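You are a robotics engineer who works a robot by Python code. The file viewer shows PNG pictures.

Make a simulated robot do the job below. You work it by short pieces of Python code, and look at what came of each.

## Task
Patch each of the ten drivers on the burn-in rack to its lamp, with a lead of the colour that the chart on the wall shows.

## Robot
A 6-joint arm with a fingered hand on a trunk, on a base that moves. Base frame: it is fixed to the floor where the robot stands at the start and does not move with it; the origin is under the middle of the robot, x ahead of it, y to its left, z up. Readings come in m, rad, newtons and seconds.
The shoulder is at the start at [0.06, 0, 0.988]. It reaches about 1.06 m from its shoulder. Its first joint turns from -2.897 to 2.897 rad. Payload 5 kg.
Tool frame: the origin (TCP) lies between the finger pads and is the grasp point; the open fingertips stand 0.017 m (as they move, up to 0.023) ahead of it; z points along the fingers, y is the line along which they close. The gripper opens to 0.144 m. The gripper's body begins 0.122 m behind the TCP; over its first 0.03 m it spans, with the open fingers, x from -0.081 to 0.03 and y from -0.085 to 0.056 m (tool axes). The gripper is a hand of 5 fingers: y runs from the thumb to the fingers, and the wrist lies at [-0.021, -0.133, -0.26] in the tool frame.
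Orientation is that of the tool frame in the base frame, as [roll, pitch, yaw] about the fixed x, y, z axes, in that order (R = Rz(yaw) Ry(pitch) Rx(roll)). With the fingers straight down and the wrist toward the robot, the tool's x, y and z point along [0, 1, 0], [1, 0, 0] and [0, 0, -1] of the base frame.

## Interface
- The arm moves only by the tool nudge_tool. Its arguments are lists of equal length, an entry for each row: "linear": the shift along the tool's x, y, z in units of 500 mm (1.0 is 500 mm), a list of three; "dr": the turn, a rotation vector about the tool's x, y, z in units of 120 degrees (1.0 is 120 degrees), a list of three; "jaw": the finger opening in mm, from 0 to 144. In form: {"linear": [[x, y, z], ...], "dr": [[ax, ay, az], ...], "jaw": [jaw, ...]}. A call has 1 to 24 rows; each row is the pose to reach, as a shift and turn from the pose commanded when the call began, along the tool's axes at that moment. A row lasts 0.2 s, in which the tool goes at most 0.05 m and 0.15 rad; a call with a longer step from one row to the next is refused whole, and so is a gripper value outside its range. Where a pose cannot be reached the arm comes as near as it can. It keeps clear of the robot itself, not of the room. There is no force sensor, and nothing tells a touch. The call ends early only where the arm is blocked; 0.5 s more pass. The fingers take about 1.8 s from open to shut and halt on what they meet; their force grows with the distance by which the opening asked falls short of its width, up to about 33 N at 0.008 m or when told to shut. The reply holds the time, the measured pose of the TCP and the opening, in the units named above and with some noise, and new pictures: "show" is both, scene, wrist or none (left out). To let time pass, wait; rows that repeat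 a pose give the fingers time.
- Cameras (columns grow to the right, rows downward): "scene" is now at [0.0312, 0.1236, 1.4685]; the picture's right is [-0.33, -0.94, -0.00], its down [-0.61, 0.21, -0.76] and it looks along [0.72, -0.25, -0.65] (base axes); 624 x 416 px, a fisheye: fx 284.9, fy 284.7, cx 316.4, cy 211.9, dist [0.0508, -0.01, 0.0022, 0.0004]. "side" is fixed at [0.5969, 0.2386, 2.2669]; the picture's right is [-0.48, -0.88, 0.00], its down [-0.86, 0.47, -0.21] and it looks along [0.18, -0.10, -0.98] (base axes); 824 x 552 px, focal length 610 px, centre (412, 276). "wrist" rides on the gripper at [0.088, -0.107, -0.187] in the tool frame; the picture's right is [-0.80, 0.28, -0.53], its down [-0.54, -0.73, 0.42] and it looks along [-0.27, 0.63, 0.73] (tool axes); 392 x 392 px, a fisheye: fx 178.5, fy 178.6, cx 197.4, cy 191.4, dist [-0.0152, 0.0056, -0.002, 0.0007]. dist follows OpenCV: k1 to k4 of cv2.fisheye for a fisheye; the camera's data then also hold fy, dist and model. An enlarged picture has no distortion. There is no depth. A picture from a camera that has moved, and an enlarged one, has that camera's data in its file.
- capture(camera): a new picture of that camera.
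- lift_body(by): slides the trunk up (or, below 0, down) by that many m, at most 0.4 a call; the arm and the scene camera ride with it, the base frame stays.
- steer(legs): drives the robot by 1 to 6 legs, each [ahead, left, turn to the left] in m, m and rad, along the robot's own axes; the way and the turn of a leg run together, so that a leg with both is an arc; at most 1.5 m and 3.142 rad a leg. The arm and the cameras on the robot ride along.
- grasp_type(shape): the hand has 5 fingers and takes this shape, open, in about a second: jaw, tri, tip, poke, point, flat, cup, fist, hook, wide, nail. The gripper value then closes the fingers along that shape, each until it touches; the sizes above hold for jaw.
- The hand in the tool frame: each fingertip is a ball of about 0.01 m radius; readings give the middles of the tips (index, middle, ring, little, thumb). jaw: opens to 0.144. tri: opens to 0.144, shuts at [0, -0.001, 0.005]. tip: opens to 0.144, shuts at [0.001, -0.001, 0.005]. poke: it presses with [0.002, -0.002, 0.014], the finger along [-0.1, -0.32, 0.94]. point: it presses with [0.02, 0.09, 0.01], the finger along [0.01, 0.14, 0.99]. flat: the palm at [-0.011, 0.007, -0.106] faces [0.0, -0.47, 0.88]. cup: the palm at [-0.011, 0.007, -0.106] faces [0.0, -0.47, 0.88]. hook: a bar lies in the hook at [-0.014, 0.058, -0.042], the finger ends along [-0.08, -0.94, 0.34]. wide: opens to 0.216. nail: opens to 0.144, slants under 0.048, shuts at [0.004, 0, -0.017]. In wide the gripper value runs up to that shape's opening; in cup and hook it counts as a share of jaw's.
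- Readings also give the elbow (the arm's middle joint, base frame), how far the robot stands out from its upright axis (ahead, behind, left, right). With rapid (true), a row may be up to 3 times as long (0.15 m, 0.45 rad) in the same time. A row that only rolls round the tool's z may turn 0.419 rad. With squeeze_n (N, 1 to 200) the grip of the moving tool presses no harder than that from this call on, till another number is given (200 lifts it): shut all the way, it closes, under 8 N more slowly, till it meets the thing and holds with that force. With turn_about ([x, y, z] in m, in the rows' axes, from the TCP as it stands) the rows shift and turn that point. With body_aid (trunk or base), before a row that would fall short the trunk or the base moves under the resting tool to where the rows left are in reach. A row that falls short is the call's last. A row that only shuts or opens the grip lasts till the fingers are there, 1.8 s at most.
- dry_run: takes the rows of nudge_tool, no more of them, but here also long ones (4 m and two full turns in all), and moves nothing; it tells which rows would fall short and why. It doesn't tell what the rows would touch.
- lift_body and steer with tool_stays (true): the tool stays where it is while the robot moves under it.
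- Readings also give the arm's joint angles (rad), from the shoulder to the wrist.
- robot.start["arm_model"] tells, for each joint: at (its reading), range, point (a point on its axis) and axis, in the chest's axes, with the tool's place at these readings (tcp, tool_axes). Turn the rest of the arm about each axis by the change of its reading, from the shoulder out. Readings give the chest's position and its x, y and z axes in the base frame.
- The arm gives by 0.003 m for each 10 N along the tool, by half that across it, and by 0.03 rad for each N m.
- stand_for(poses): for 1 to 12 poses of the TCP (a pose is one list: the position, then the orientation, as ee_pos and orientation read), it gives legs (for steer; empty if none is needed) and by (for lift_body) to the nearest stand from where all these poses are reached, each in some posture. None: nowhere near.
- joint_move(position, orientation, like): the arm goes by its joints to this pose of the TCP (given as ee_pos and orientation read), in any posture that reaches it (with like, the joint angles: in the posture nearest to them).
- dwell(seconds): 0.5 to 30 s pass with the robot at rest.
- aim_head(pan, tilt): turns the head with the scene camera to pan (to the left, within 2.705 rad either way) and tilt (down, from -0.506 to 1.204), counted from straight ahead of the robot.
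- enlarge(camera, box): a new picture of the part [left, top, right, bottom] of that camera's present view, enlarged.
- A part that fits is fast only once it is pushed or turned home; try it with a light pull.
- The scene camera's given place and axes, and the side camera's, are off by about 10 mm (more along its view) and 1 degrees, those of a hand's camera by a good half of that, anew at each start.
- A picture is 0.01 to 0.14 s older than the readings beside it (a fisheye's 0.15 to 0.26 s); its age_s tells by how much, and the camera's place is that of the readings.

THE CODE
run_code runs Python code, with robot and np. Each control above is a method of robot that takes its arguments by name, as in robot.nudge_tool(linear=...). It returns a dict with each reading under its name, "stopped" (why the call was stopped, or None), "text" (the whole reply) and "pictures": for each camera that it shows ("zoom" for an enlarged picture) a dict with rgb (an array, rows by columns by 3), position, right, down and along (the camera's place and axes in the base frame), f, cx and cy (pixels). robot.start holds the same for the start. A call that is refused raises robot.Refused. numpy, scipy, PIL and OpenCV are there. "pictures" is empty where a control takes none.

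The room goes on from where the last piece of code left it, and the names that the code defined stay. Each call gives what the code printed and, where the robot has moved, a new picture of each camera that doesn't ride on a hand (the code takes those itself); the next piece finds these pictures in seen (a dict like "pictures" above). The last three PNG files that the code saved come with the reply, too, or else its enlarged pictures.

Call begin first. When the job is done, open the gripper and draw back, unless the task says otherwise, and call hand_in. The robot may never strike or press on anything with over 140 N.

Request:
begin()

```text
The code runs in /workdir/runs/start0.
t: 0.0
ee_pos: [0.3909, -0.3299, 1.1437]
orientation: [-3.141, 0.0, 1.571]
finger_gap: 0.1438
shape: jaw
fingertips: [[0.0089, 0.0808, 0.0042], [-0.0159, 0.0823, 0.0054], [-0.0388, 0.0832, 0.0], [-0.0608, 0.08, -0.0266], [0.0002, -0.0834, 0.0032]]
joint angles: [1.059, -0.127, 0.0, 1.648, 0.112, 1.566, -1.583]
elbow: [0.0574, 0.0055, 1.3421]
trunk travel left (down, up): [-0.397, 0.193]
robot x, y, heading: [-0.0006, -0.0003, -0.001]
stands out: [0.498, 0.319, 0.319, 0.418]
chest position: [0.0006, 0.0002, 0.9903]
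chest axes: [[1.0, 0.0, -0.0002], [0.0, 1.0, 0.0004], [0.0002, -0.0004, 1.0]]
head pan, tilt: [-0.335, 0.703]
at 0 s; pictures: scene, side
```

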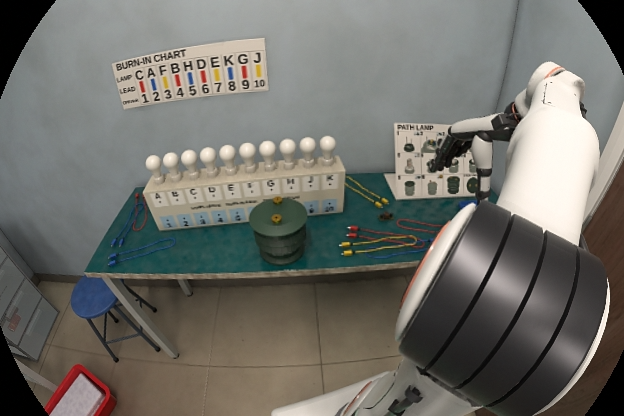

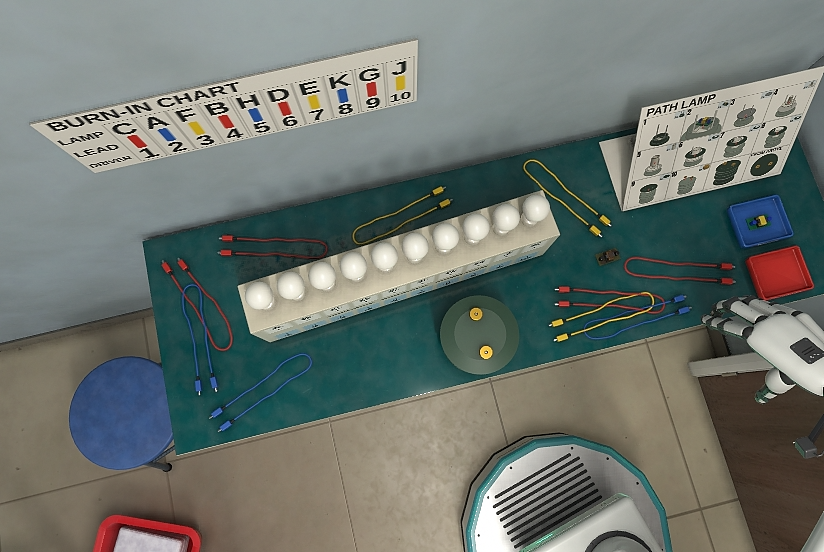

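```python
print(robot.start.keys())
for k,v in robot.start.items():
    if k not in('pictures','text'): print(k,v)
for c,p in robot.start['pictures'].items():
    print(c,{k:v for k,v in p.items() if k!='rgb'})
r=robot.enlarge(camera='scene',box=[100,30,280,120])
r=robot.enlarge(camera='scene',box=[135,130,355,270])
r=robot.enlarge(camera='side',box=[220,170,580,410])
print(r['text'])
```

```text
dict_keys(['stopped', 'text', 't', 'ee_pos', 'orientation', 'finger_gap', 'shape', 'fingertips', 'joint angles', 'elbow', 'trunk travel left (down, up)', 'robot x, y, heading', 'stands out', 'chest position', 'chest axes', 'head pan, tilt', 'pictures', 'arm_model'])
stopped None
t 0.0
ee_pos [0.3909, -0.3299, 1.1437]
orientation [-3.141, 0.0, 1.571]
finger_gap 0.1438
shape jaw
fingertips [[0.0089, 0.0808, 0.0042], [-0.0159, 0.0823, 0.0054], [-0.0388, 0.0832, 0.0], [-0.0608, 0.08, -0.0266], [0.0002, -0.0834, 0.0032]]
joint angles [1.059, -0.127, 0.0, 1.648, 0.112, 1.566, -1.583]
elbow [0.0574, 0.0055, 1.3421]
trunk travel left (down, up) [-0.397, 0.193]
robot x, y, heading [-0.0006, -0.0003, -0.001]
stands out [0.498, 0.319, 0.319, 0.418]
chest position [0.0006, 0.0002, 0.9903]
chest axes [[1.0, 0.0, -0.0002], [0.0, 1.0, 0.0004], [0.0002, -0.0004, 1.0]]
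head pan, tilt [-0.335, 0.703]
arm_model {'at': [1.05941, -0.12793, 0.0, 1.64811, 0.11188, 1.56573, -1.58266], 'range': [[-2.86234, 2.86234], [-1.46608, 2.05949], [0.0, 0.0], [0.03491, 2.56563], [-2.86234, 2.86234], [-2.86234, 2.86234], [-3.00197, 3.00197]], 'point': [[0.0599, 0.0003, -0.1714], [0.0598, 0.0004, 0.0003], [0.0532, 0.0122, 0.1055], [0.0567, 0.006, 0.3561], [0.1199, -0.1066, 0.4019], [0.2562, -0.3496, 0.4161], [0.2983, -0.3496, 0.3602]], 'axis': [[0.0002, -0.0004, -1.0], [0.8721, 0.4893, 0.0], [0.0, 0.0, 0.0], [0.8721, 0.4893, 0.0], [0.4887, -0.871, 0.0509], [0.9925, -0.0103, 0.122], [0.6021, -0.0004, -0.7984]], 'slides': [False, False, False, False, False, False, False], 'tcp': [0.3896, -0.3284, 0.1559], 'tool_axes': [[0.0001, 1.0, -0.0004], [1.0, -0.0001, 0.0004], [0.0004, -0.0004, -1.0]]}
scene {'position': array([0.0312, 0.1236, 1.4685]), 'right': array([-3.294e-01, -9.442e-01, -3.000e-04]), 'down': array([-0.6111,  0.2134, -0.7622]), 'along': array([ 0.7198, -0.2509, -0.6473]), 'f': 284.9, 'cx': 316.4, 'cy': 211.9, 'fy': 284.7, 'dist': array([ 0.0508, -0.01  ,  0.0022,  0.0004]), 'model': 'fisheye', 'age_s': 0.204}
wrist {'position': array([ 0.2845, -0.2407,  1.3305]), 'right': array([ 0.284 , -0.7965,  0.5339]), 'down': array([-0.7257, -0.5424, -0.4232]), 'along': array([ 0.6266, -0.2672, -0.7321]), 'f': 178.5, 'cx': 197.4, 'cy': 191.4, 'fy': 178.6, 'dist': array([-0.0152,  0.0056, -0.002 ,  0.0007]), 'model': 'fisheye', 'age_s': 0.185}
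side {'position': array([0.5969, 0.2386, 2.2669]), 'right': array([-0.4778, -0.8785,  0.    ]), 'down': array([-0.8593,  0.4673, -0.208 ]), 'along': array([ 0.1827, -0.0994, -0.9781]), 'f': 610.2, 'cx': 412.0, 'cy': 276.0, 'age_s': 0.092}
2.29 times; it has an f, cx and cy of its own
at 0 s; pictures: 002_zoom.png, 003_zoom.png, 004_zoom.png
```

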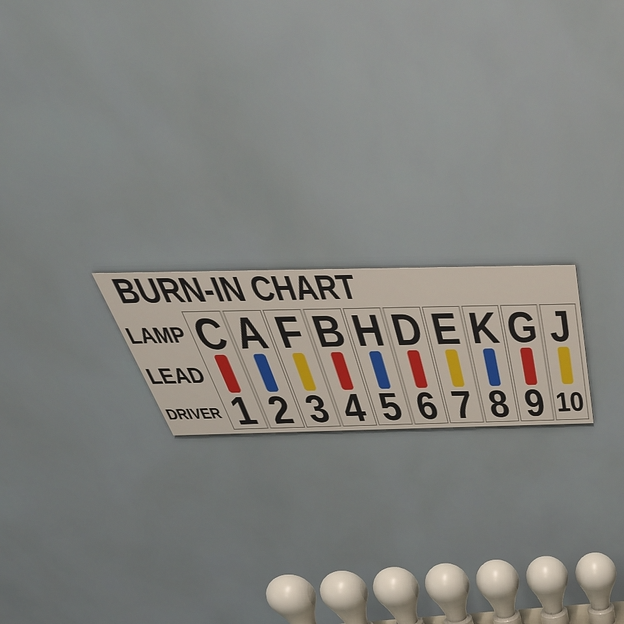

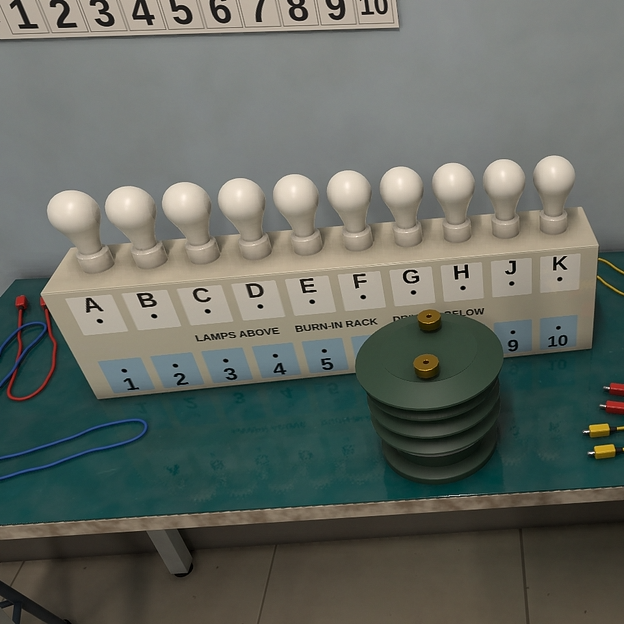

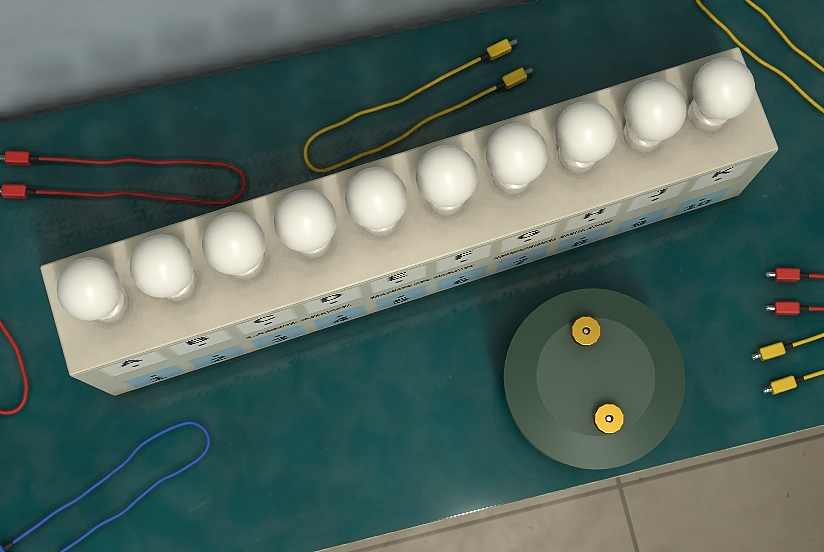

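```python
r1=robot.enlarge(camera='side',box=[140,220,350,450])
r2=robot.enlarge(camera='side',box=[530,230,750,370])
r3=robot.enlarge(camera='side',box=[540,275,640,350])
print(r3['pictures']['zoom'].keys())
```

```text
dict_keys(['position', 'right', 'down', 'along', 'f', 'cx', 'cy', 'age_s', 'rgb'])
at 0 s; pictures: 005_zoom.png, 006_zoom.png, 007_zoom.png
```

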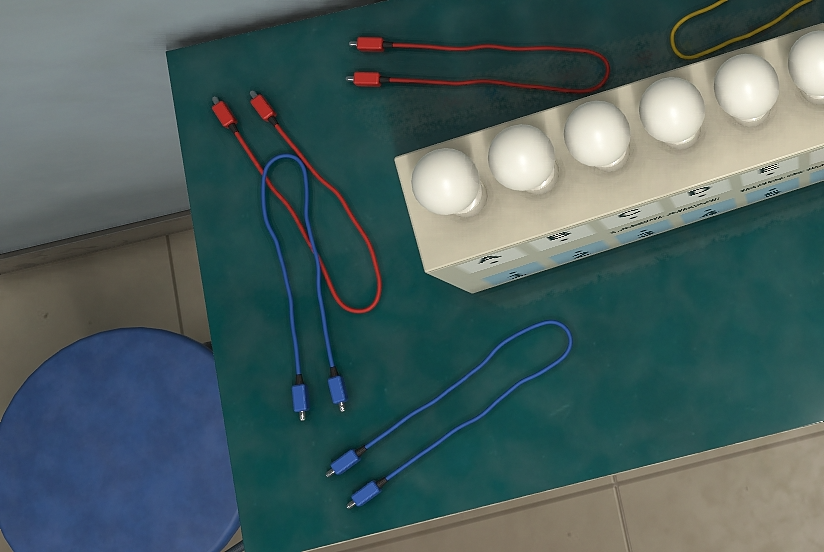

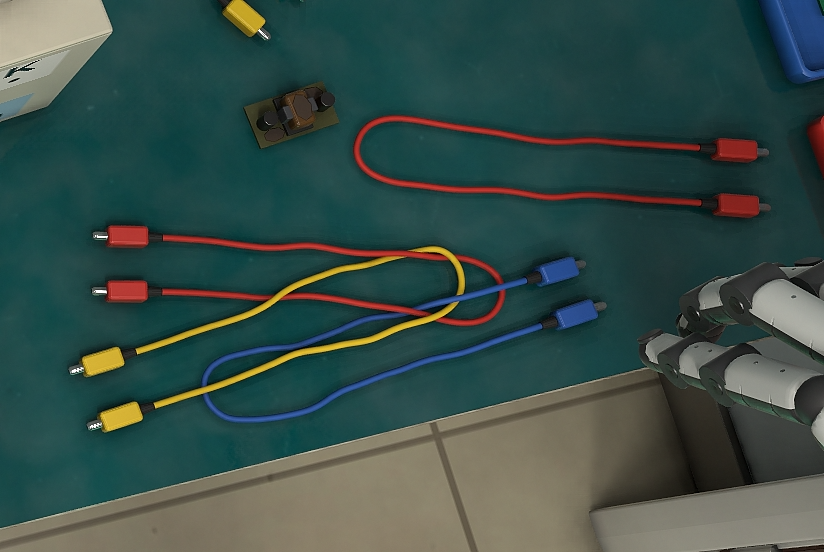

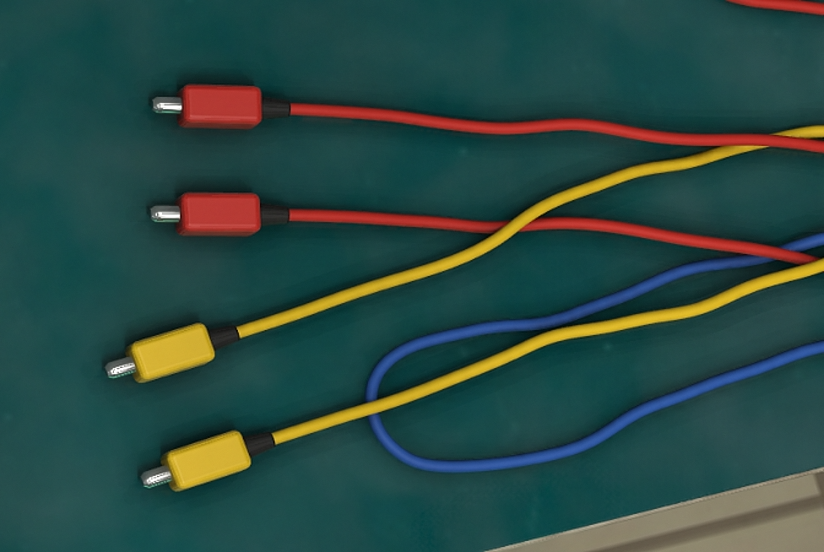

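```python
import cv2, time
from PIL import Image, ImageDraw
from scipy.spatial.transform import Rotation as Rot
from scipy.optimize import least_squares
np.set_printoptions(precision=4,suppress=True,linewidth=160)
def camR(p): 
    M=np.stack([p['right'],p['down'],p['along']],1)
    U,S,Vt=np.linalg.svd(M); return U@Vt
def ray(p,u,v):
    x=(u-p['cx'])/p['f']; y=(v-p['cy'])/p.get('fy',p['f'])
    if p.get('model')=='fisheye':
        td=np.hypot(x,y); k=p['dist']; t=td
        for _ in range(20):
            t-= (t*(1+k[0]*t**2+k[1]*t**4+k[2]*t**6+k[3]*t**8)-td)/(1+3*k[0]*t**2+5*k[1]*t**4+7*k[2]*t**6+9*k[3]*t**8)
        d=np.array([np.sin(t)*x/max(td,1e-9),np.sin(t)*y/max(td,1e-9),np.cos(t)])
    else:
        d=np.array([x,y,1.]); d/=np.linalg.norm(d)
    return np.array(p['position']),camR(p)@d
def proj(p,P):
    P=np.asarray(P,float); c=(P-p['position'])@camR(p)
    if p.get('model')=='fisheye':
        r=np.hypot(c[...,0],c[...,1]); t=np.arctan2(r,c[...,2]); k=p['dist']
        td=t*(1+k[0]*t**2+k[1]*t**4+k[2]*t**6+k[3]*t**8)
        x=td*c[...,0]/np.maximum(r,1e-9); y=td*c[...,1]/np.maximum(r,1e-9)
    else: x=c[...,0]/c[...,2]; y=c[...,1]/c[...,2]
    return np.stack([p['cx']+p['f']*x,p['cy']+p.get('fy',p['f'])*y],-1)
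def onz(p,u,v,z):
    o,d=ray(p,u,v); return o+d*(z-o[2])/d[2]
def tri(obs):
    A=np.zeros((3,3));b=np.zeros(3);rs=[ray(*o) for o in obs]
    for o,d in rs:
        M=np.eye(3)-np.outer(d,d);A+=M;b+=M@o
    P=np.linalg.solve(A,b)
    return P,[float(np.linalg.norm(np.cross(P-o,d))) for o,d in rs]
S0=robot.start['pictures']['scene']; D0=robot.start['pictures']['side']
zs=robot.enlarge(camera='scene',box=[135,130,355,270])['pictures']['zoom']
zd=robot.enlarge(camera='side',box=[220,170,580,410])['pictures']['zoom']
for n,a,b in [('rack bot front L',(98,398),(116,394)),('rack top front L',(43,288),(71,375)),('rack top front R',(599,244),(778,149)),('rack bot front R',(593,348),(739,195)),('rack top back R',(583,208),(738,48)),('knob far',(429,316),(586,330)),('knob near',(426,362),(609,418))]:
    print(n,tri([(zs,*a),(zd,*b)]))
print('table FL',tri([(S0,85,272),(D0,177,455)]))
print('table BL',tri([(S0,136,188),(D0,143,240)]))
```

```text
rack bot front L (array([0.8993, 0.4626, 0.7717]), [0.006814367478433937, 0.006814367478434043])
rack top front L (array([0.8984, 0.4601, 0.9601]), [0.009636244184319376, 0.00963624418431945])
rack top front R (array([ 0.7659, -0.2326,  0.96  ]), [0.004529537902227934, 0.004529537902228089])
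rack bot front R (array([ 0.7653, -0.2344,  0.7768]), [0.005952463608240557, 0.005952463608240498])
rack top back R (array([ 0.8747, -0.2551,  0.9525]), [0.004944348169955568, 0.004944348169955483])
knob far (array([0.7028, 0.0167, 0.9477]), [0.00514268760292016, 0.005142687602920139])
knob near (array([0.62  , 0.0395, 0.95  ]), [0.005172998052497458, 0.005172998052497466])
table FL (array([0.7666, 0.7724, 0.7676]), [0.00936266091789088, 0.00936266091789093])
table BL (array([1.2954, 0.6392, 0.7521]), [0.007851674373951187, 0.00785167437395133])
at 0 s; pictures: 008_zoom.png, 009_zoom.png
```

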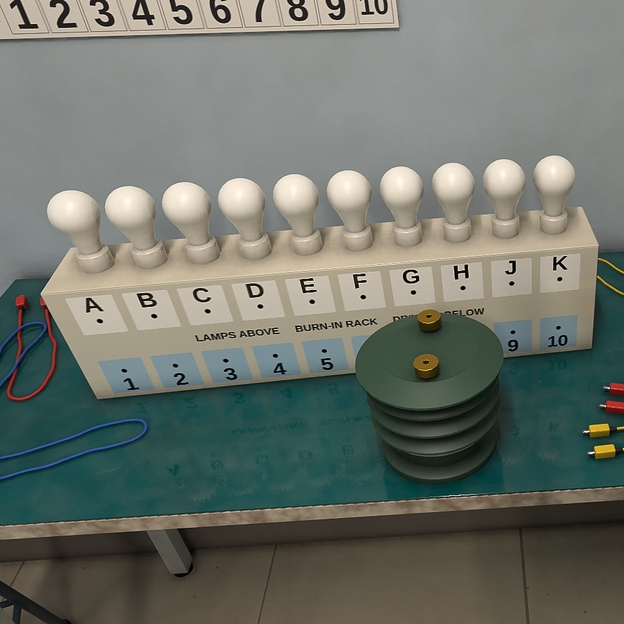

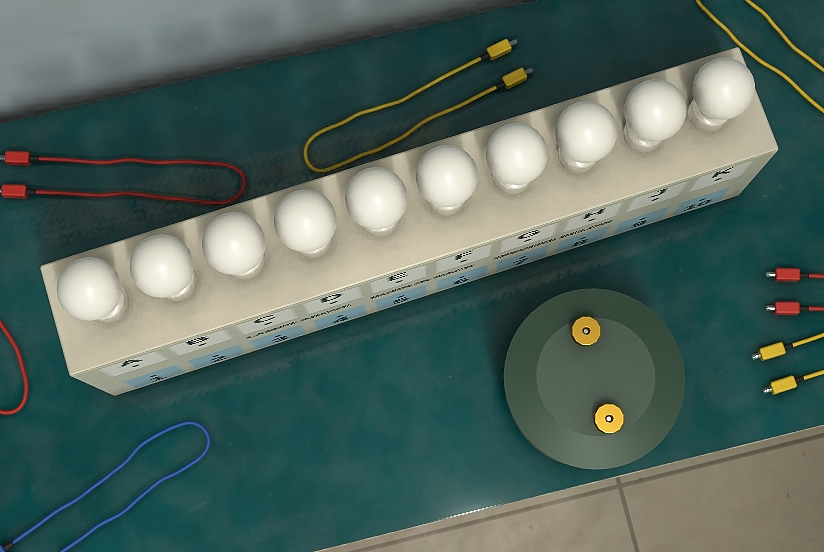

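```python
t0=time.time()
for s in ['tip','tri','nail']:
    r=robot.grasp_type(shape=s); print(s,r['fingertips'],r['finger_gap'])
for j in [48,30,14,0]:
    r=robot.nudge_tool(linear=[[0,0,0]],dr=[[0,0,0]],jaw=[j]); print(j,r['fingertips'],r['finger_gap'])
r=robot.nudge_tool(linear=[[0,0,0]],dr=[[0,0,0]],jaw=[25],show='wrist'); print(r['text'])
print(time.time()-t0)
Image.fromarray(r['pictures']['wrist']['rgb']).resize((784,784)).save('w.png')
z=robot.enlarge(camera='scene',box=[400,70,560,220])['pictures']['zoom']
Image.fromarray(z['rgb']).save('z.png')
```

```text
tip [[0.0012, 0.0759, 0.0066], [-0.0132, -0.0051, -0.0609], [-0.0371, -0.0097, -0.0762], [-0.0514, -0.0132, -0.0799], [0.0002, -0.0834, 0.0032]] 0.1401
tri [[0.0116, 0.0805, 0.0046], [-0.0127, 0.0767, 0.006], [-0.035, -0.0096, -0.0798], [-0.0511, -0.0127, -0.087], [0.0002, -0.0834, 0.0032]] 0.1403
nail [[0.0004, 0.0809, 0.0045], [-0.0133, -0.0051, -0.0614], [-0.035, -0.0096, -0.0798], [-0.052, -0.0126, -0.0866], [0.0002, -0.0834, 0.0032]] 0.1363
48 [[0.0016, 0.0332, -0.0172], [-0.0128, -0.0052, -0.0677], [-0.035, -0.0096, -0.0798], [-0.0516, -0.0119, -0.0883], [0.0006, -0.0361, -0.0143]] 0.0487
30 [[0.0032, 0.0249, -0.0154], [-0.0122, -0.0061, -0.0668], [-0.035, -0.0096, -0.0798], [-0.0516, -0.0119, -0.0883], [0.0032, -0.0258, -0.0186]] 0.0297
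14 [[0.0044, 0.0166, -0.0146], [-0.0122, -0.0061, -0.0668], [-0.035, -0.0096, -0.0798], [-0.0517, -0.0121, -0.089], [0.0029, -0.0174, -0.018]] 0.0138
0 [[0.0049, 0.0065, -0.0162], [-0.0122, -0.0061, -0.0668], [-0.035, -0.0096, -0.0798], [-0.0517, -0.0121, -0.089], [0.0031, -0.0098, -0.0174]] 0.0
t: 9.7
ee_pos: [0.3909, -0.3299, 1.1437]
orientation: [-3.141, 0.0, 1.571]
finger_gap: 0.0218
shape: nail
fingertips: [[0.0042, 0.0226, -0.0162], [-0.0124, -0.0055, -0.0667], [-0.035, -0.0096, -0.0798], [-0.0517, -0.0121, -0.089], [0.003, -0.0237, -0.0176]]
joint angles: [1.059, -0.127, 0.0, 1.648, 0.112, 1.566, -1.583]
elbow: [0.0571, 0.0046, 1.344]
joints allow a turn about the tool's z of: [2.793, -1.047]
trunk travel left (down, up): [-0.397, 0.193]
robot x, y, heading: [-0.0006, -0.0003, -0.001]
stands out: [0.472, 0.319, 0.319, 0.418]
chest position: [0.0006, 0.0002, 0.9903]
chest axes: [[1.0, 0.0, -0.0002], [0.0, 1.0, 0.0004], [0.0002, -0.0004, 1.0]]
head pan, tilt: [-0.335, 0.703]
8.7122962474823
at 10 s; pictures: scene, side, w.png, z.png
```

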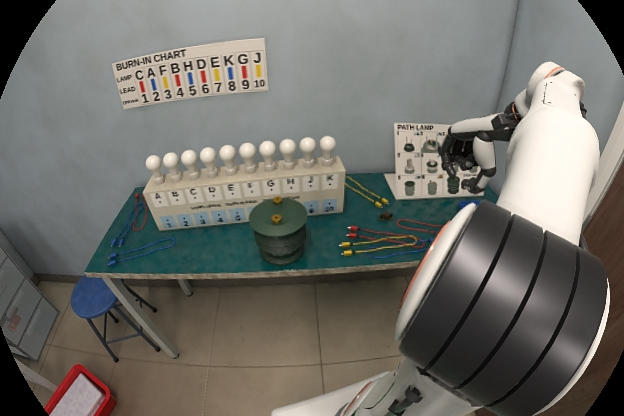

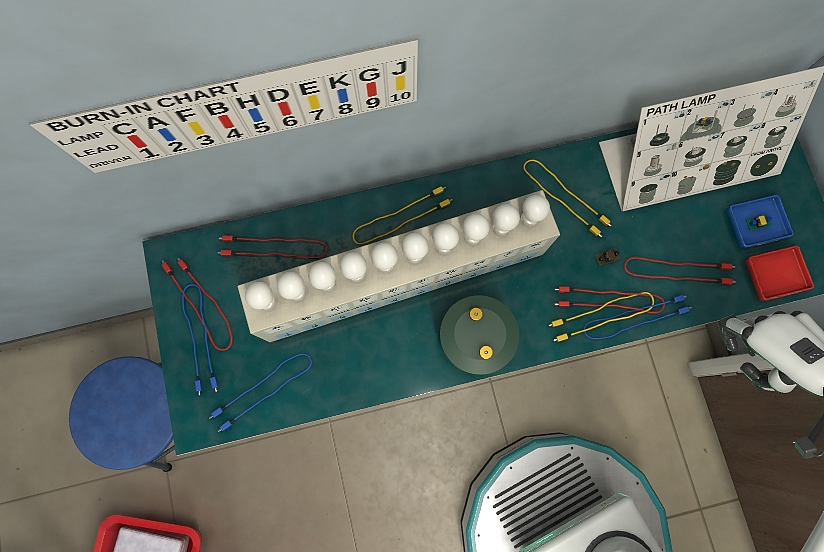

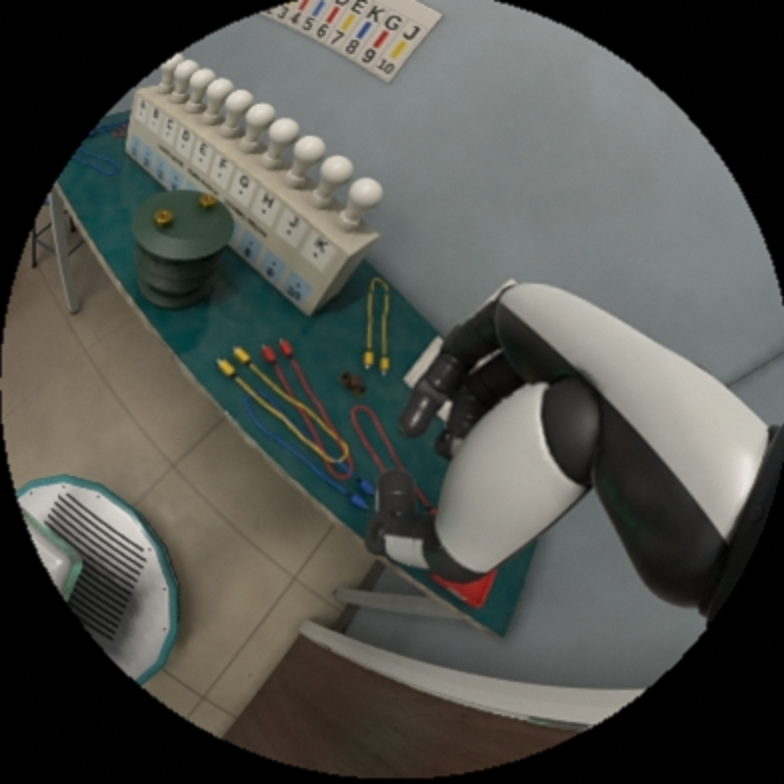

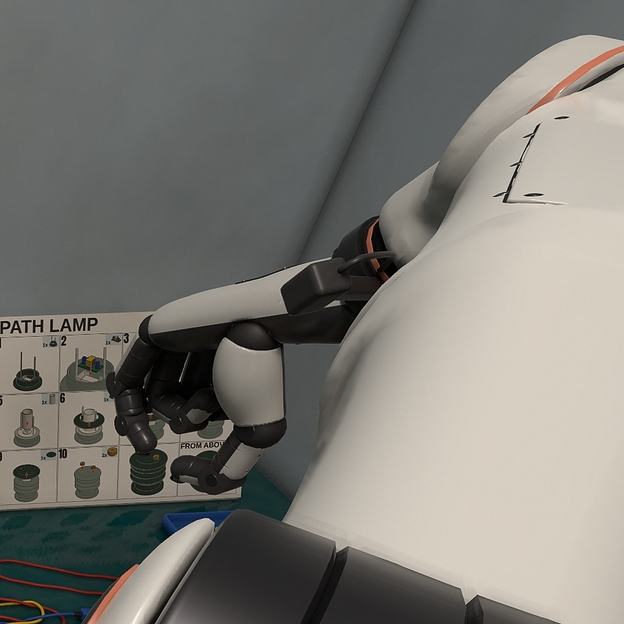

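```python
r=robot.grasp_type(shape='tip')
for j in [48,30,14,0,20]:
    r=robot.nudge_tool(linear=[[0,0,0]],dr=[[0,0,0]],jaw=[j]); print(j,r['fingertips'],r['finger_gap'])
z=robot.enlarge(camera='scene',box=[400,70,560,220])['pictures']['zoom']
w=robot.enlarge(camera='wrist',box=[150,130,330,310])['pictures']['zoom']
print(w['rgb'].shape)
def montage(ims,name,cols=2,size=None):
    ims=[Image.fromarray(i) if isinstance(i,np.ndarray) else i for i in ims]
    if size: ims=[i.resize((int(i.width*size/i.height),size),Image.LANCZOS) for i in ims]
    W=max(i.width for i in ims);H=max(i.height for i in ims);rows=(len(ims)+cols-1)//cols
    M=Image.new('RGB',(W*cols,H*rows))
    for k,i in enumerate(ims): M.paste(i,((k%cols)*W,(k//cols)*H))
    M.save(name)
montage([z['rgb'],w['rgb']],'a.png',size=624)
looks=[]
for pan,tilt in [(1.0,0.7),(2.3,0.6),(-2.3,0.6),(-1.3,0.5)]:
    looks.append(robot.aim_head(pan=pan,tilt=tilt)['pictures']['scene'])
montage([l['rgb'] for l in looks],'b.png')
r=robot.aim_head(pan=0,tilt=0.75)
```

```text
48 [[-0.0009, 0.0342, 0.0066], [-0.0124, -0.0055, -0.0667], [-0.0348, -0.0096, -0.078], [-0.0511, -0.0115, -0.0878], [-0.0012, -0.0354, 0.0044]] 0.045
30 [[0.0009, 0.0226, 0.0047], [-0.0124, -0.0055, -0.0667], [-0.0358, -0.0101, -0.0796], [-0.0517, -0.0121, -0.0883], [-0.0003, -0.0253, 0.0044]] 0.0276
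14 [[0.0006, 0.0166, 0.0047], [-0.0124, -0.0055, -0.0667], [-0.0358, -0.0101, -0.0796], [-0.0526, -0.0105, -0.0885], [-0.0001, -0.0168, 0.0035]] 0.0141
0 [[0.0025, 0.0062, 0.0059], [-0.0124, -0.0055, -0.0667], [-0.0358, -0.0101, -0.0796], [-0.0526, -0.0105, -0.0885], [-0.0002, -0.0108, 0.0036]] 0.0002
20 [[0.0012, 0.0187, 0.0051], [-0.0124, -0.0055, -0.0667], [-0.0342, -0.0098, -0.078], [-0.0526, -0.0105, -0.0885], [-0.0002, -0.0214, 0.0035]] 0.0196
(392, 392, 3)
at 29 s; pictures: scene, side, a.png, b.png
```

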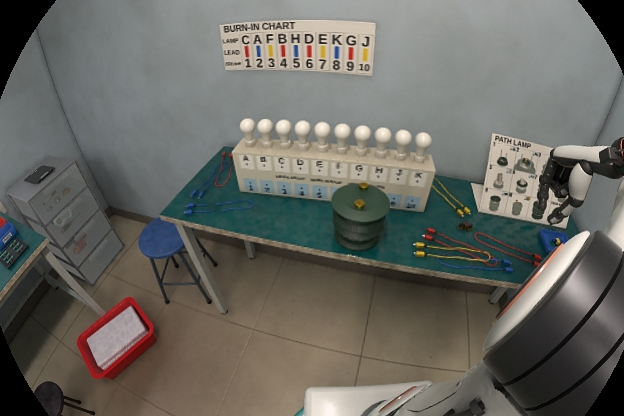

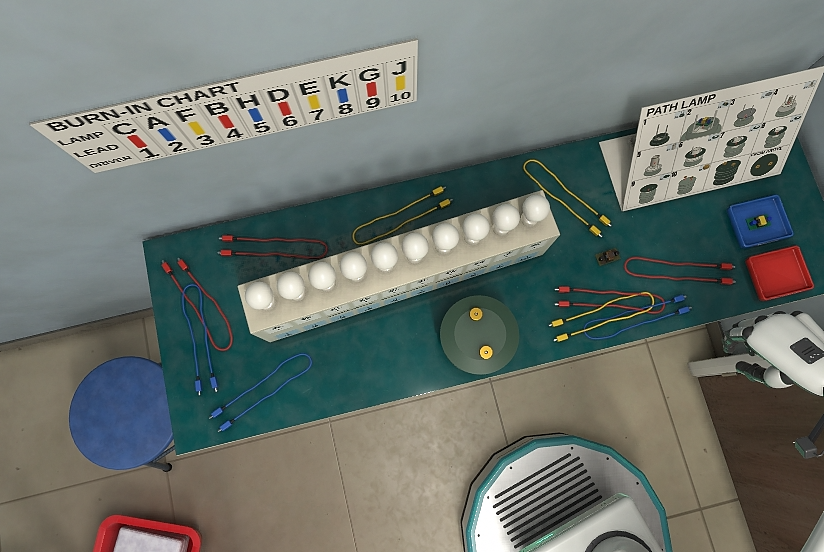

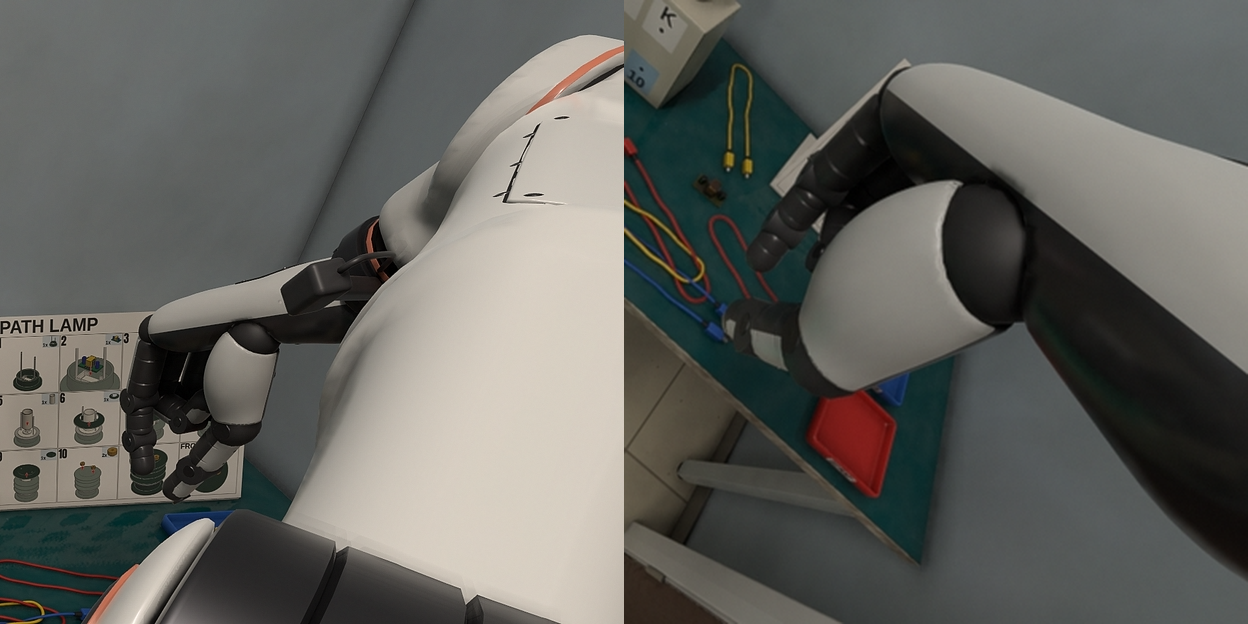

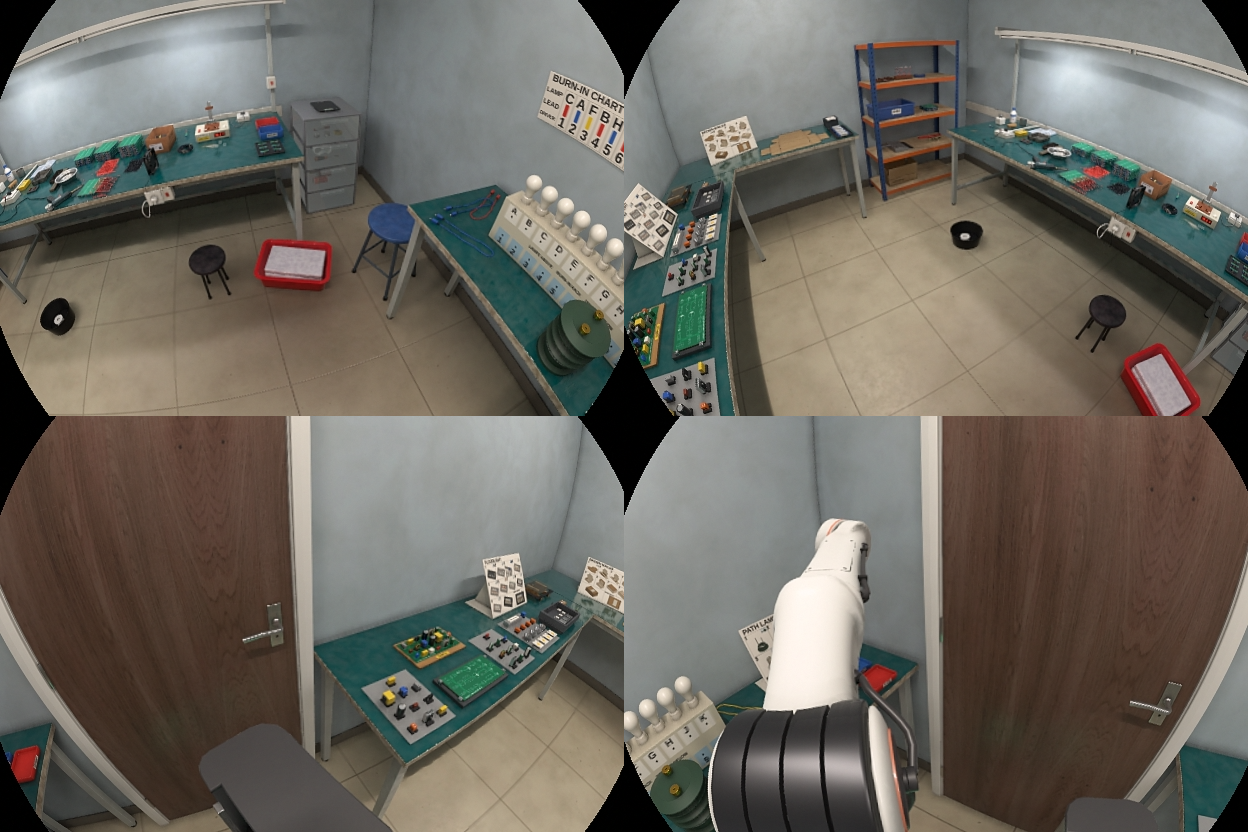

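```python
AM=robot.start['arm_model']
JA=np.array(AM['at']);JP=np.array(AM['point']);JX=np.array(AM['axis']);JR=np.array(AM['range'])
ACT=[0,1,3,4,5,6]
for i in ACT: JX[i]/=np.linalg.norm(JX[i])
def orth(M):
    U,S,Vt=np.linalg.svd(M); return U@Vt
T0p=np.array(AM['tcp']);T0R=orth(np.array(AM['tool_axes']).T)
def rodr(a,t):
    K=np.array([[0,-a[2],a[1]],[a[2],0,-a[0]],[-a[1],a[0],0]]);return np.eye(3)+np.sin(t)*K+(1-np.cos(t))*K@K
def fk(q,full=False):
    R=np.eye(3);t=np.zeros(3);pts=[];axs=[]
    for i in ACT:
        pts.append(R@JP[i]+t);axs.append(R@JX[i])
        Ri=rodr(JX[i],q[i]-JA[i]); t=R@(JP[i]-Ri@JP[i])+t; R=R@Ri
    p=R@T0p+t;Rt=R@T0R
    return (p,Rt,np.array(pts),np.array(axs)) if full else (p,Rt)
def ik(p,R,q0,it=60):
    q=np.array(q0,float)
    for _ in range(it):
        pp,RR,pts,axs=fk(q,True)
        e=np.r_[p-pp,0.3*cv2.Rodrigues(R@RR.T)[0].ravel()]
        if np.linalg.norm(e)<2e-4: return q,True
        J=np.r_[np.cross(axs,pp-pts).T,0.3*axs.T]
        dq=J.T@np.linalg.solve(J@J.T+1e-4*np.eye(6),e)
        m=np.abs(dq).max()
        if m>0.4: dq*=0.4/m
        q[ACT]+=dq; q=np.clip(q,JR[:,0],JR[:,1])
    return q,False
def Rz(a): return rodr(np.array([0,0,1.]),a)
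def Rof(r): return Rot.from_euler('xyz',r['orientation']).as_matrix()
def rpy(R): return Rot.from_matrix(R).as_euler('xyz').tolist()
print(fk(r['joint angles']),fk(JA,True)[2])
for i in range(4):
    r=robot.dwell(seconds=0.5); print(r['ee_pos'],r['orientation'],r['robot x, y, heading'],r['chest position'])
ZT=0.765
for n,uv in dict(FL=(177,455),FR=(824,295),BL=(143,240),BR=(636,127),door=(690,362),stool=(122,412)).items(): print(n,onz(D0,*uv,ZT))
print('door floor',onz(D0,706,326,0),onz(D0,770,510,0))
```

```text
(array([ 0.3898, -0.3283,  0.1556]), array([[-0.0006,  1.    ,  0.0001],
       [ 1.    ,  0.0006,  0.0004],
       [ 0.0004,  0.0001, -1.    ]])) [[ 0.0599  0.0003 -0.1714]
 [ 0.0598  0.0004  0.0003]
 [ 0.0567  0.006   0.3561]
 [ 0.1199 -0.1066  0.4019]
 [ 0.2562 -0.3496  0.4161]
 [ 0.2983 -0.3496  0.3602]]
[0.3909, -0.3299, 1.1437] [-3.141, 0.0, 1.571] [-0.0006, -0.0003, -0.001] [0.0006, 0.0002, 0.9903]
[0.3909, -0.3299, 1.1437] [-3.141, 0.0, 1.571] [-0.0006, -0.0003, -0.001] [0.0006, 0.0002, 0.9903]
[0.3909, -0.3299, 1.1437] [-3.141, 0.0, 1.571] [-0.0006, -0.0003, -0.001] [0.0006, 0.0002, 0.9903]
[0.3909, -0.3299, 1.1437] [-3.141, 0.0, 1.571] [-0.0006, -0.0003, -0.001] [0.0006, 0.0002, 0.9903]
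FL [0.7626 0.7821 0.765 ]
FR [ 0.3427 -0.7956  0.765 ]
BL [1.2874 0.6434 0.765 ]
BR [ 0.9486 -0.6295  0.765 ]
door [ 0.3642 -0.4081  0.765 ]
stool [0.9169 0.8576 0.765 ]
door floor [ 0.3284 -0.8647  0.    ] [-0.3183 -0.6948  0.    ]
at 31 s; pictures: scene, side
```

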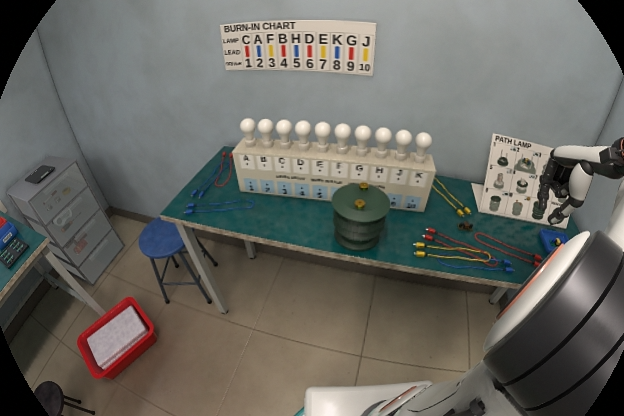

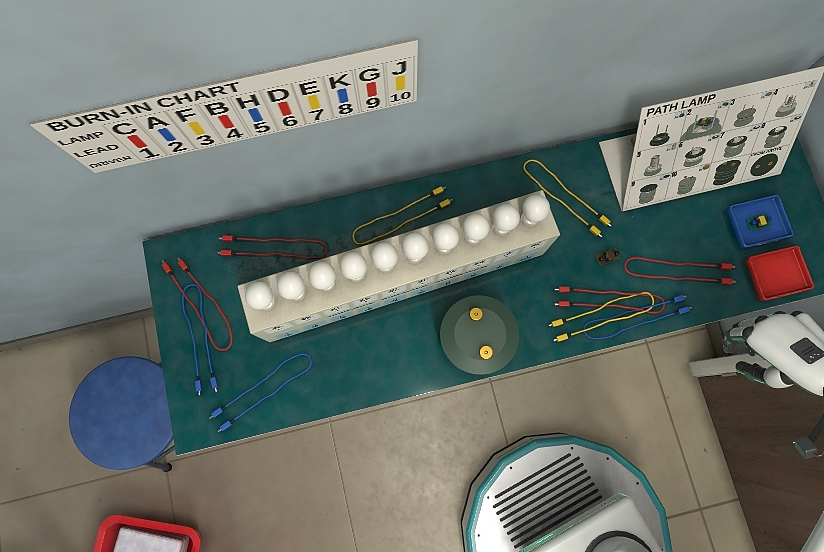

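```python
YAW=np.radians(-10.8)
def setframe(yaw,org):
    global YAW,RW,OW,nv,lv,uv_
    YAW=yaw;RW=Rz(yaw);OW=np.array(org,float);nv=RW[:,0];lv=RW[:,1];uv_=RW[:,2]
setframe(YAW,[0.832,0.114,0])
def W(n,l,z): return OW+RW@np.array([n,l,z])
def toW(P): return (np.asarray(P)-OW)@RW
def zoom(cam,box): return robot.enlarge(camera=cam,box=[float(b) for b in box])['pictures']['zoom']
def ortho(pics,nr,lr,z,res=0.001,grid=0.1):
    ns=np.arange(nr[1],nr[0],-res);ls=np.arange(lr[1],lr[0],-res)
    L,N=np.meshgrid(ls,ns);P=OW+np.stack([N,L,np.full_like(N,z)],-1)@RW.T
    out=np.zeros(N.shape+(3,),np.uint8)
    for p in pics:
        uv=proj(p,P).astype(np.float32);h,w=p['rgb'].shape[:2]
        m=(uv[...,0]>1)&(uv[...,0]<w-2)&(uv[...,1]>1)&(uv[...,1]<h-2)
        im=cv2.remap(p['rgb'],uv[...,0]-0.5,uv[...,1]-0.5,cv2.INTER_LINEAR);out[m]=im[m]
    if grid:
        out=np.ascontiguousarray(out)
        for n in np.arange(np.ceil(nr[0]/grid)*grid,nr[1],grid):
            y=int(round((nr[1]-n)/res));cv2.putText(out,'%.2f'%n,(2,y+4),0,0.4,(255,255,255),1)
            for l in np.arange(np.ceil(lr[0]/grid)*grid,lr[1],grid):
                x=int(round((lr[1]-l)/res));cv2.drawMarker(out,(x,y),(255,255,255),cv2.MARKER_CROSS,5,1)
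        for l in np.arange(np.ceil(lr[0]/grid)*grid,lr[1],grid):
            x=int(round((lr[1]-l)/res));cv2.putText(out,'%.2f'%l,(x-15,out.shape[0]-4),0,0.4,(255,255,255),1)
    return out
init_tiles=[zoom('side',b) for b in ([130,210,490,470],[300,130,660,400],[480,110,824,360])]
o=ortho([D0]+init_tiles,(-0.4,0.4),(-1.0,0.72),0.77,res=0.0011)
Image.fromarray(o).save('map0.png')
print(toW([0,0,0]))
```

```text
[-0.7959 -0.2679  0.    ]
at 31 s; pictures: map0.png
```

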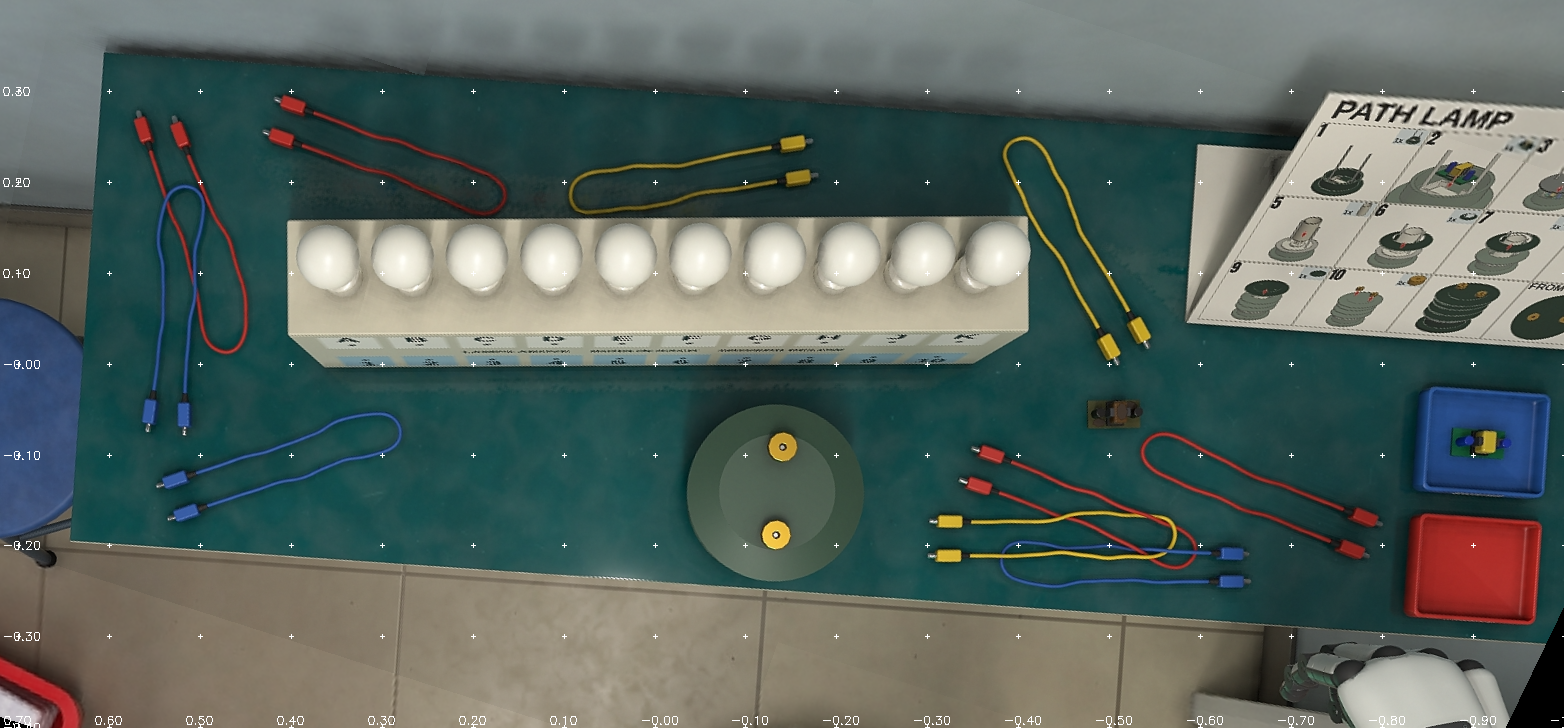

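```python
def toolR(psi,tilt,roll=0):
    # psi: heading of the pin in W (0 = into the rack, + = to the left); tilt: fingers lean toward the pin; roll about pin axis
    a=RW@np.array([np.cos(psi),np.sin(psi),0]);u=np.array([0,0,1.]);l=np.cross(u,a)
    R=np.stack([np.cos(tilt)*a+np.sin(tilt)*u,-l,np.sin(tilt)*a-np.cos(tilt)*u],1)
    return rodr(a,roll)@R
rng=np.random.default_rng(0)
def ik_all(p,R,chest,head,tries=24):
    Rc=Rz(head);pc=Rc.T@(p-chest);RR=Rc.T@R;sol=[]
    for k in range(tries):
        q0=np.array([-np.arctan2(pc[1],pc[0]-0.06),rng.uniform(-.3,1),0,rng.uniform(.8,2),rng.uniform(-2.5,2.5),rng.uniform(-2,2),rng.uniform(-2.8,2.8)])
        q,ok=ik(pc,RR,q0)
        if ok and not any(np.abs(q-s).max()<0.1 for s in sol): sol.append(q)
    return sol
d=np.radians
for cz in [0.99,1.15]:
  for dl in [-0.3,-0.15,0,0.15,0.3,0.45]:
    ch=W(-0.66,dl,cz)
    s=ik_all(W(-0.015,0,0.86),toolR(0,d(40)),ch,YAW,12)
    print(cz,dl,[np.round(x[ACT],2).tolist() for x in s])
```

```text
0.99 -0.3 [[-0.82, 0.62, 1.59, -1.41, 1.52, 2.65], [-0.82, 0.62, 1.59, 2.62, -1.52, 0.4]]
0.99 -0.15 [[-0.61, 0.39, 1.95, 2.38, -1.26, 0.35], [-0.61, 0.39, 1.95, -1.46, 1.26, 2.79]]
0.99 0 [[-0.32, 0.23, 2.18, 2.09, -1.0, 0.26], [-0.32, 0.23, 2.18, -1.59, 1.0, 2.87]]
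0.99 0.15 [[0.04, 0.19, 2.24, -1.77, 0.72, 2.93], [0.04, 0.19, 2.24, 1.74, -0.72, 0.16]]
0.99 0.3 [[0.39, 0.26, 2.14, 1.39, -0.44, 0.1]]
0.99 0.45 [[0.67, 0.43, 1.88, 1.17, -0.2, 0.01]]
1.15 -0.3 [[-0.82, 0.9, 1.56, -1.42, 1.35, 2.95], [-0.82, 0.9, 1.56, 2.48, -1.35, 0.57]]
1.15 -0.15 [[-0.61, 0.72, 1.93, 2.15, -1.12, 0.64]]
1.15 0 [[-0.32, 0.62, 2.15, 1.75, -0.96, 0.73]]
1.15 0.15 [[0.04, 0.6, 2.21, 1.3, -0.83, 0.79], [0.04, 0.6, 2.21, -2.28, 0.83, -2.78]]
1.15 0.3 [[0.39, 0.64, 2.11, 0.88, -0.68, 0.81], [0.39, 0.64, 2.11, -2.61, 0.68, -2.68]]
1.15 0.45 [[0.67, 0.76, 1.86, 0.52, -0.47, 0.82], [0.67, 0.76, 1.86, -2.86, 0.47, -2.56]]
at 31 s; pictures: none, as the robot has not moved
```

```python
ST={}
def upd(r):
    ST.update(r=r,p=np.array(r['ee_pos']),R=Rof(r),q=np.array(r['joint angles']),base=np.array(r['robot x, y, heading']),chest=np.array(r['chest position']),CR=orth(np.array(r['chest axes']).T),tips=np.array(r['fingertips']),gap=r['finger_gap'])
    if r['stopped']: print('STOPPED:',r['stopped'])
    return r
upd(r); ST['jaw']=20
def fkw(q=None):
    p,R=fk(ST['q'] if q is None else q); return ST['chest']+ST['CR']@p,ST['CR']@R
def rv(R): return cv2.Rodrigues(np.asarray(R,float))[0].ravel()
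def rows_to(path,p0,R0,step=0.03,astep=0.1):
    out=[];p,R=p0,R0
    for p1,R1 in path:
        w=rv(R.T@R1);n=int(max(1,np.ceil(np.linalg.norm(p1-p)/step-1e-6),np.ceil(np.linalg.norm(w)/astep-1e-6)))
        for k in range(1,n+1): out.append((p+(p1-p)*k/n,R@cv2.Rodrigues(w*k/n)[0]))
        p,R=p1,R1
    return out
def enc(rows,p0,R0):
    return [(R0.T@(p-p0)/0.5).tolist() for p,R in rows],[(rv(R0.T@R)/(2*np.pi/3)).tolist() for p,R in rows]
def go(path,step=0.03,astep=0.1,jaw=None,**kw):
    if isinstance(path,tuple): path=[path]
    p0,R0=ST['p'].copy(),ST['R'].copy()
    rows=rows_to(path,p0,R0,step,astep)
    if jaw is not None: ST['jaw']=jaw
    for i in range(0,len(rows),24):
        ch=rows[i:i+24];lin,dr=enc(ch,p0,R0)
        r=upd(robot.nudge_tool(linear=lin,dr=dr,jaw=[ST['jaw']]*len(ch),**kw))
        p0,R0=ch[-1]
        e=np.linalg.norm(ST['p']-p0);ea=np.linalg.norm(rv(ST['R'].T@R0))
        if r['stopped'] or e>0.012 or ea>0.06:
            print('go: off by',round(e,4),round(ea,3));print(r['text'][:300]);return False
    return True
def rel(dW,step=0.03,**kw): return go((ST['p']+RW@np.array(dW,float),ST['R']),step=step,**kw)
def grip(j,hold=0,**kw):
    ST['jaw']=j;n=1+hold
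    return upd(robot.nudge_tool(linear=[[0,0,0]]*n,dr=[[0,0,0]]*n,jaw=[j]*n,**kw))
p0=ST['p'].copy();tot=np.zeros(3)
for dd in [[0,0.002,0],[0,0.002,0],[0,0,0.002],[0,0,0.002],[-0.002,0,0],[0,0.03,0],[0,0.03,0.03],[0,0,0],[0,-0.01,0]]:
    rel(dd);tot+=RW@np.array(dd)
    print((ST['p']-p0-tot)*1000,(fkw()[0]-p0-tot)*1000,ST['r']['orientation'],ST['chest'],ST['base'])
```

```text
[-0.0748  0.0354 -0.9   ] [-0.5684  1.8431  1.4531] [-3.141, 0.0, 1.571] [0.0006 0.0003 0.9903] [-0.0006 -0.0003 -0.001 ]
[ 0.1505  0.8709 -0.3   ] [-0.3712  2.4365  3.2782] [-3.141, 0.0, 1.571] [0.0006 0.0003 0.9903] [-0.0006 -0.0003 -0.001 ]
[-1.0495  1.5709 -0.6   ] [-0.2867  2.2354  2.2567] [-3.141, 0.0, 1.571] [0.0006 0.0003 0.9903] [-0.0006 -0.0003 -0.001 ]
[-1.2495  1.0709 -0.8   ] [-1.3669  1.9859  2.4553] [-3.141, 0.0, 1.571] [0.0005 0.0003 0.9903] [-0.0006 -0.0003 -0.001 ]
[-1.285   0.9961 -1.5   ] [-1.4099  1.8863  2.8587] [-3.141, 0.0, 1.571] [0.0005 0.0003 0.9903] [-0.0006 -0.0003 -0.001 ]
[-1.4064  0.5275 -0.9   ] [-1.4325  1.8645  2.4281] [3.141, 0.001, 1.57] [0.0005 0.0005 0.9903] [-0.0006 -0.0003 -0.001 ]
[-2.1278  0.7589 -1.5   ] [-1.4766  1.0329  1.5564] [3.14, 0.0, 1.568] [0.0005 0.0004 0.9903] [-0.0006 -0.0003 -0.001 ]
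[-1.7278  0.7589 -1.5   ] [-0.8236  1.4968  2.3162] [3.141, 0.001, 1.57] [0.0005 0.0004 0.9903] [-0.0006 -0.0003 -0.001 ]
[-1.254   0.5817 -1.3   ] [-1.3425  1.5097  1.9528] [3.141, -0.001, 1.57] [0.0005 0.0004 0.9903] [-0.0006 -0.0003 -0.001 ]
at 37 s; pictures: scene, side
```

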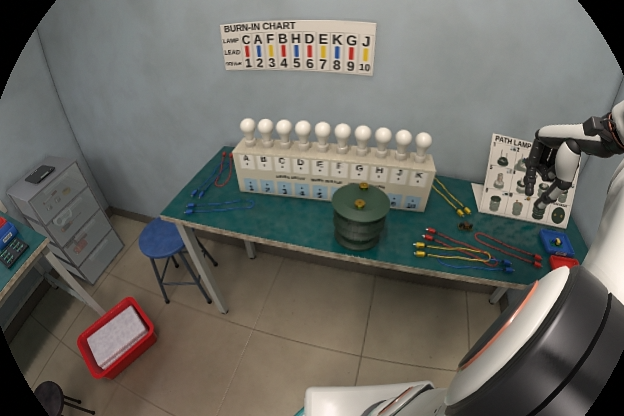

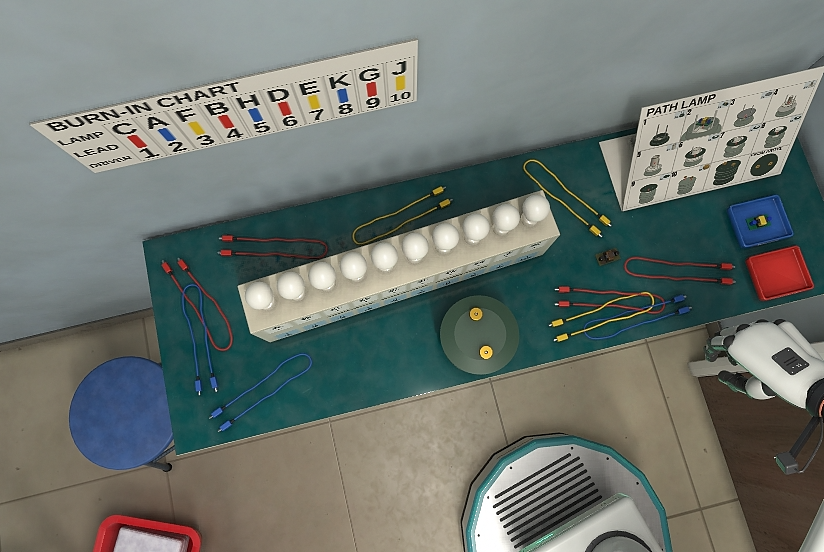

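```python
def wrap(a): return (a+np.pi)%(2*np.pi)-np.pi
def baseW(): 
    b=ST['base'];w=toW([b[0],b[1],0]);return np.array([w[0],w[1],np.degrees(wrap(b[2]-YAW))])
def drive(n,l,h=None,**kw):
    b=ST['base'];T=W(n,l,0);dd=Rz(b[2]).T@(T-np.array([b[0],b[1],0]))
    legs=[]
    if np.hypot(dd[0],dd[1])>0.004: legs.append([float(dd[0]),float(dd[1]),0.0])
    if h is not None:
        t=wrap(np.radians(h)+YAW-b[2])
        if abs(t)>0.01: legs.append([0.,0.,float(t)])
    if legs: upd(robot.steer(legs=legs,**kw))
    return baseW()
def trunk(z,**kw):
    by=z-ST['chest'][2]
    if abs(by)>0.003: upd(robot.lift_body(by=float(by),**kw))
    return ST['chest'][2]
print(trunk(1.08))
print(drive(-0.85,0.2,0))
print(ST['r']['text'])
```

```text
1.0791
[-0.8505  0.2039 -0.3727]
t: 41.7
ee_pos: [0.3729, 0.1264, 1.2664]
orientation: [3.139, -0.004, 1.375]
finger_gap: 0.0197
shape: tip
fingertips: [[0.0012, 0.0187, 0.0051], [-0.0124, -0.0055, -0.0667], [-0.0342, -0.0098, -0.078], [-0.0526, -0.0105, -0.0885], [-0.0001, -0.0225, 0.0043]]
joint angles: [0.972, -0.222, 0.0, 1.655, 0.061, 1.604, -1.471]
elbow: [0.0793, 0.4997, 1.4325]
trunk travel left (down, up): [-0.487, 0.103]
robot x, y, heading: [0.0348, 0.4737, -0.195]
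stands out: [0.457, 0.319, 0.319, 0.366]
chest position: [0.0365, 0.4755, 1.0769]
chest axes: [[0.9812, -0.1932, -0.0001], [0.1932, 0.9812, 0.0002], [0.0, -0.0002, 1.0]]
head pan, tilt: [-0.002, 0.749]
at 42 s; pictures: scene, side
```

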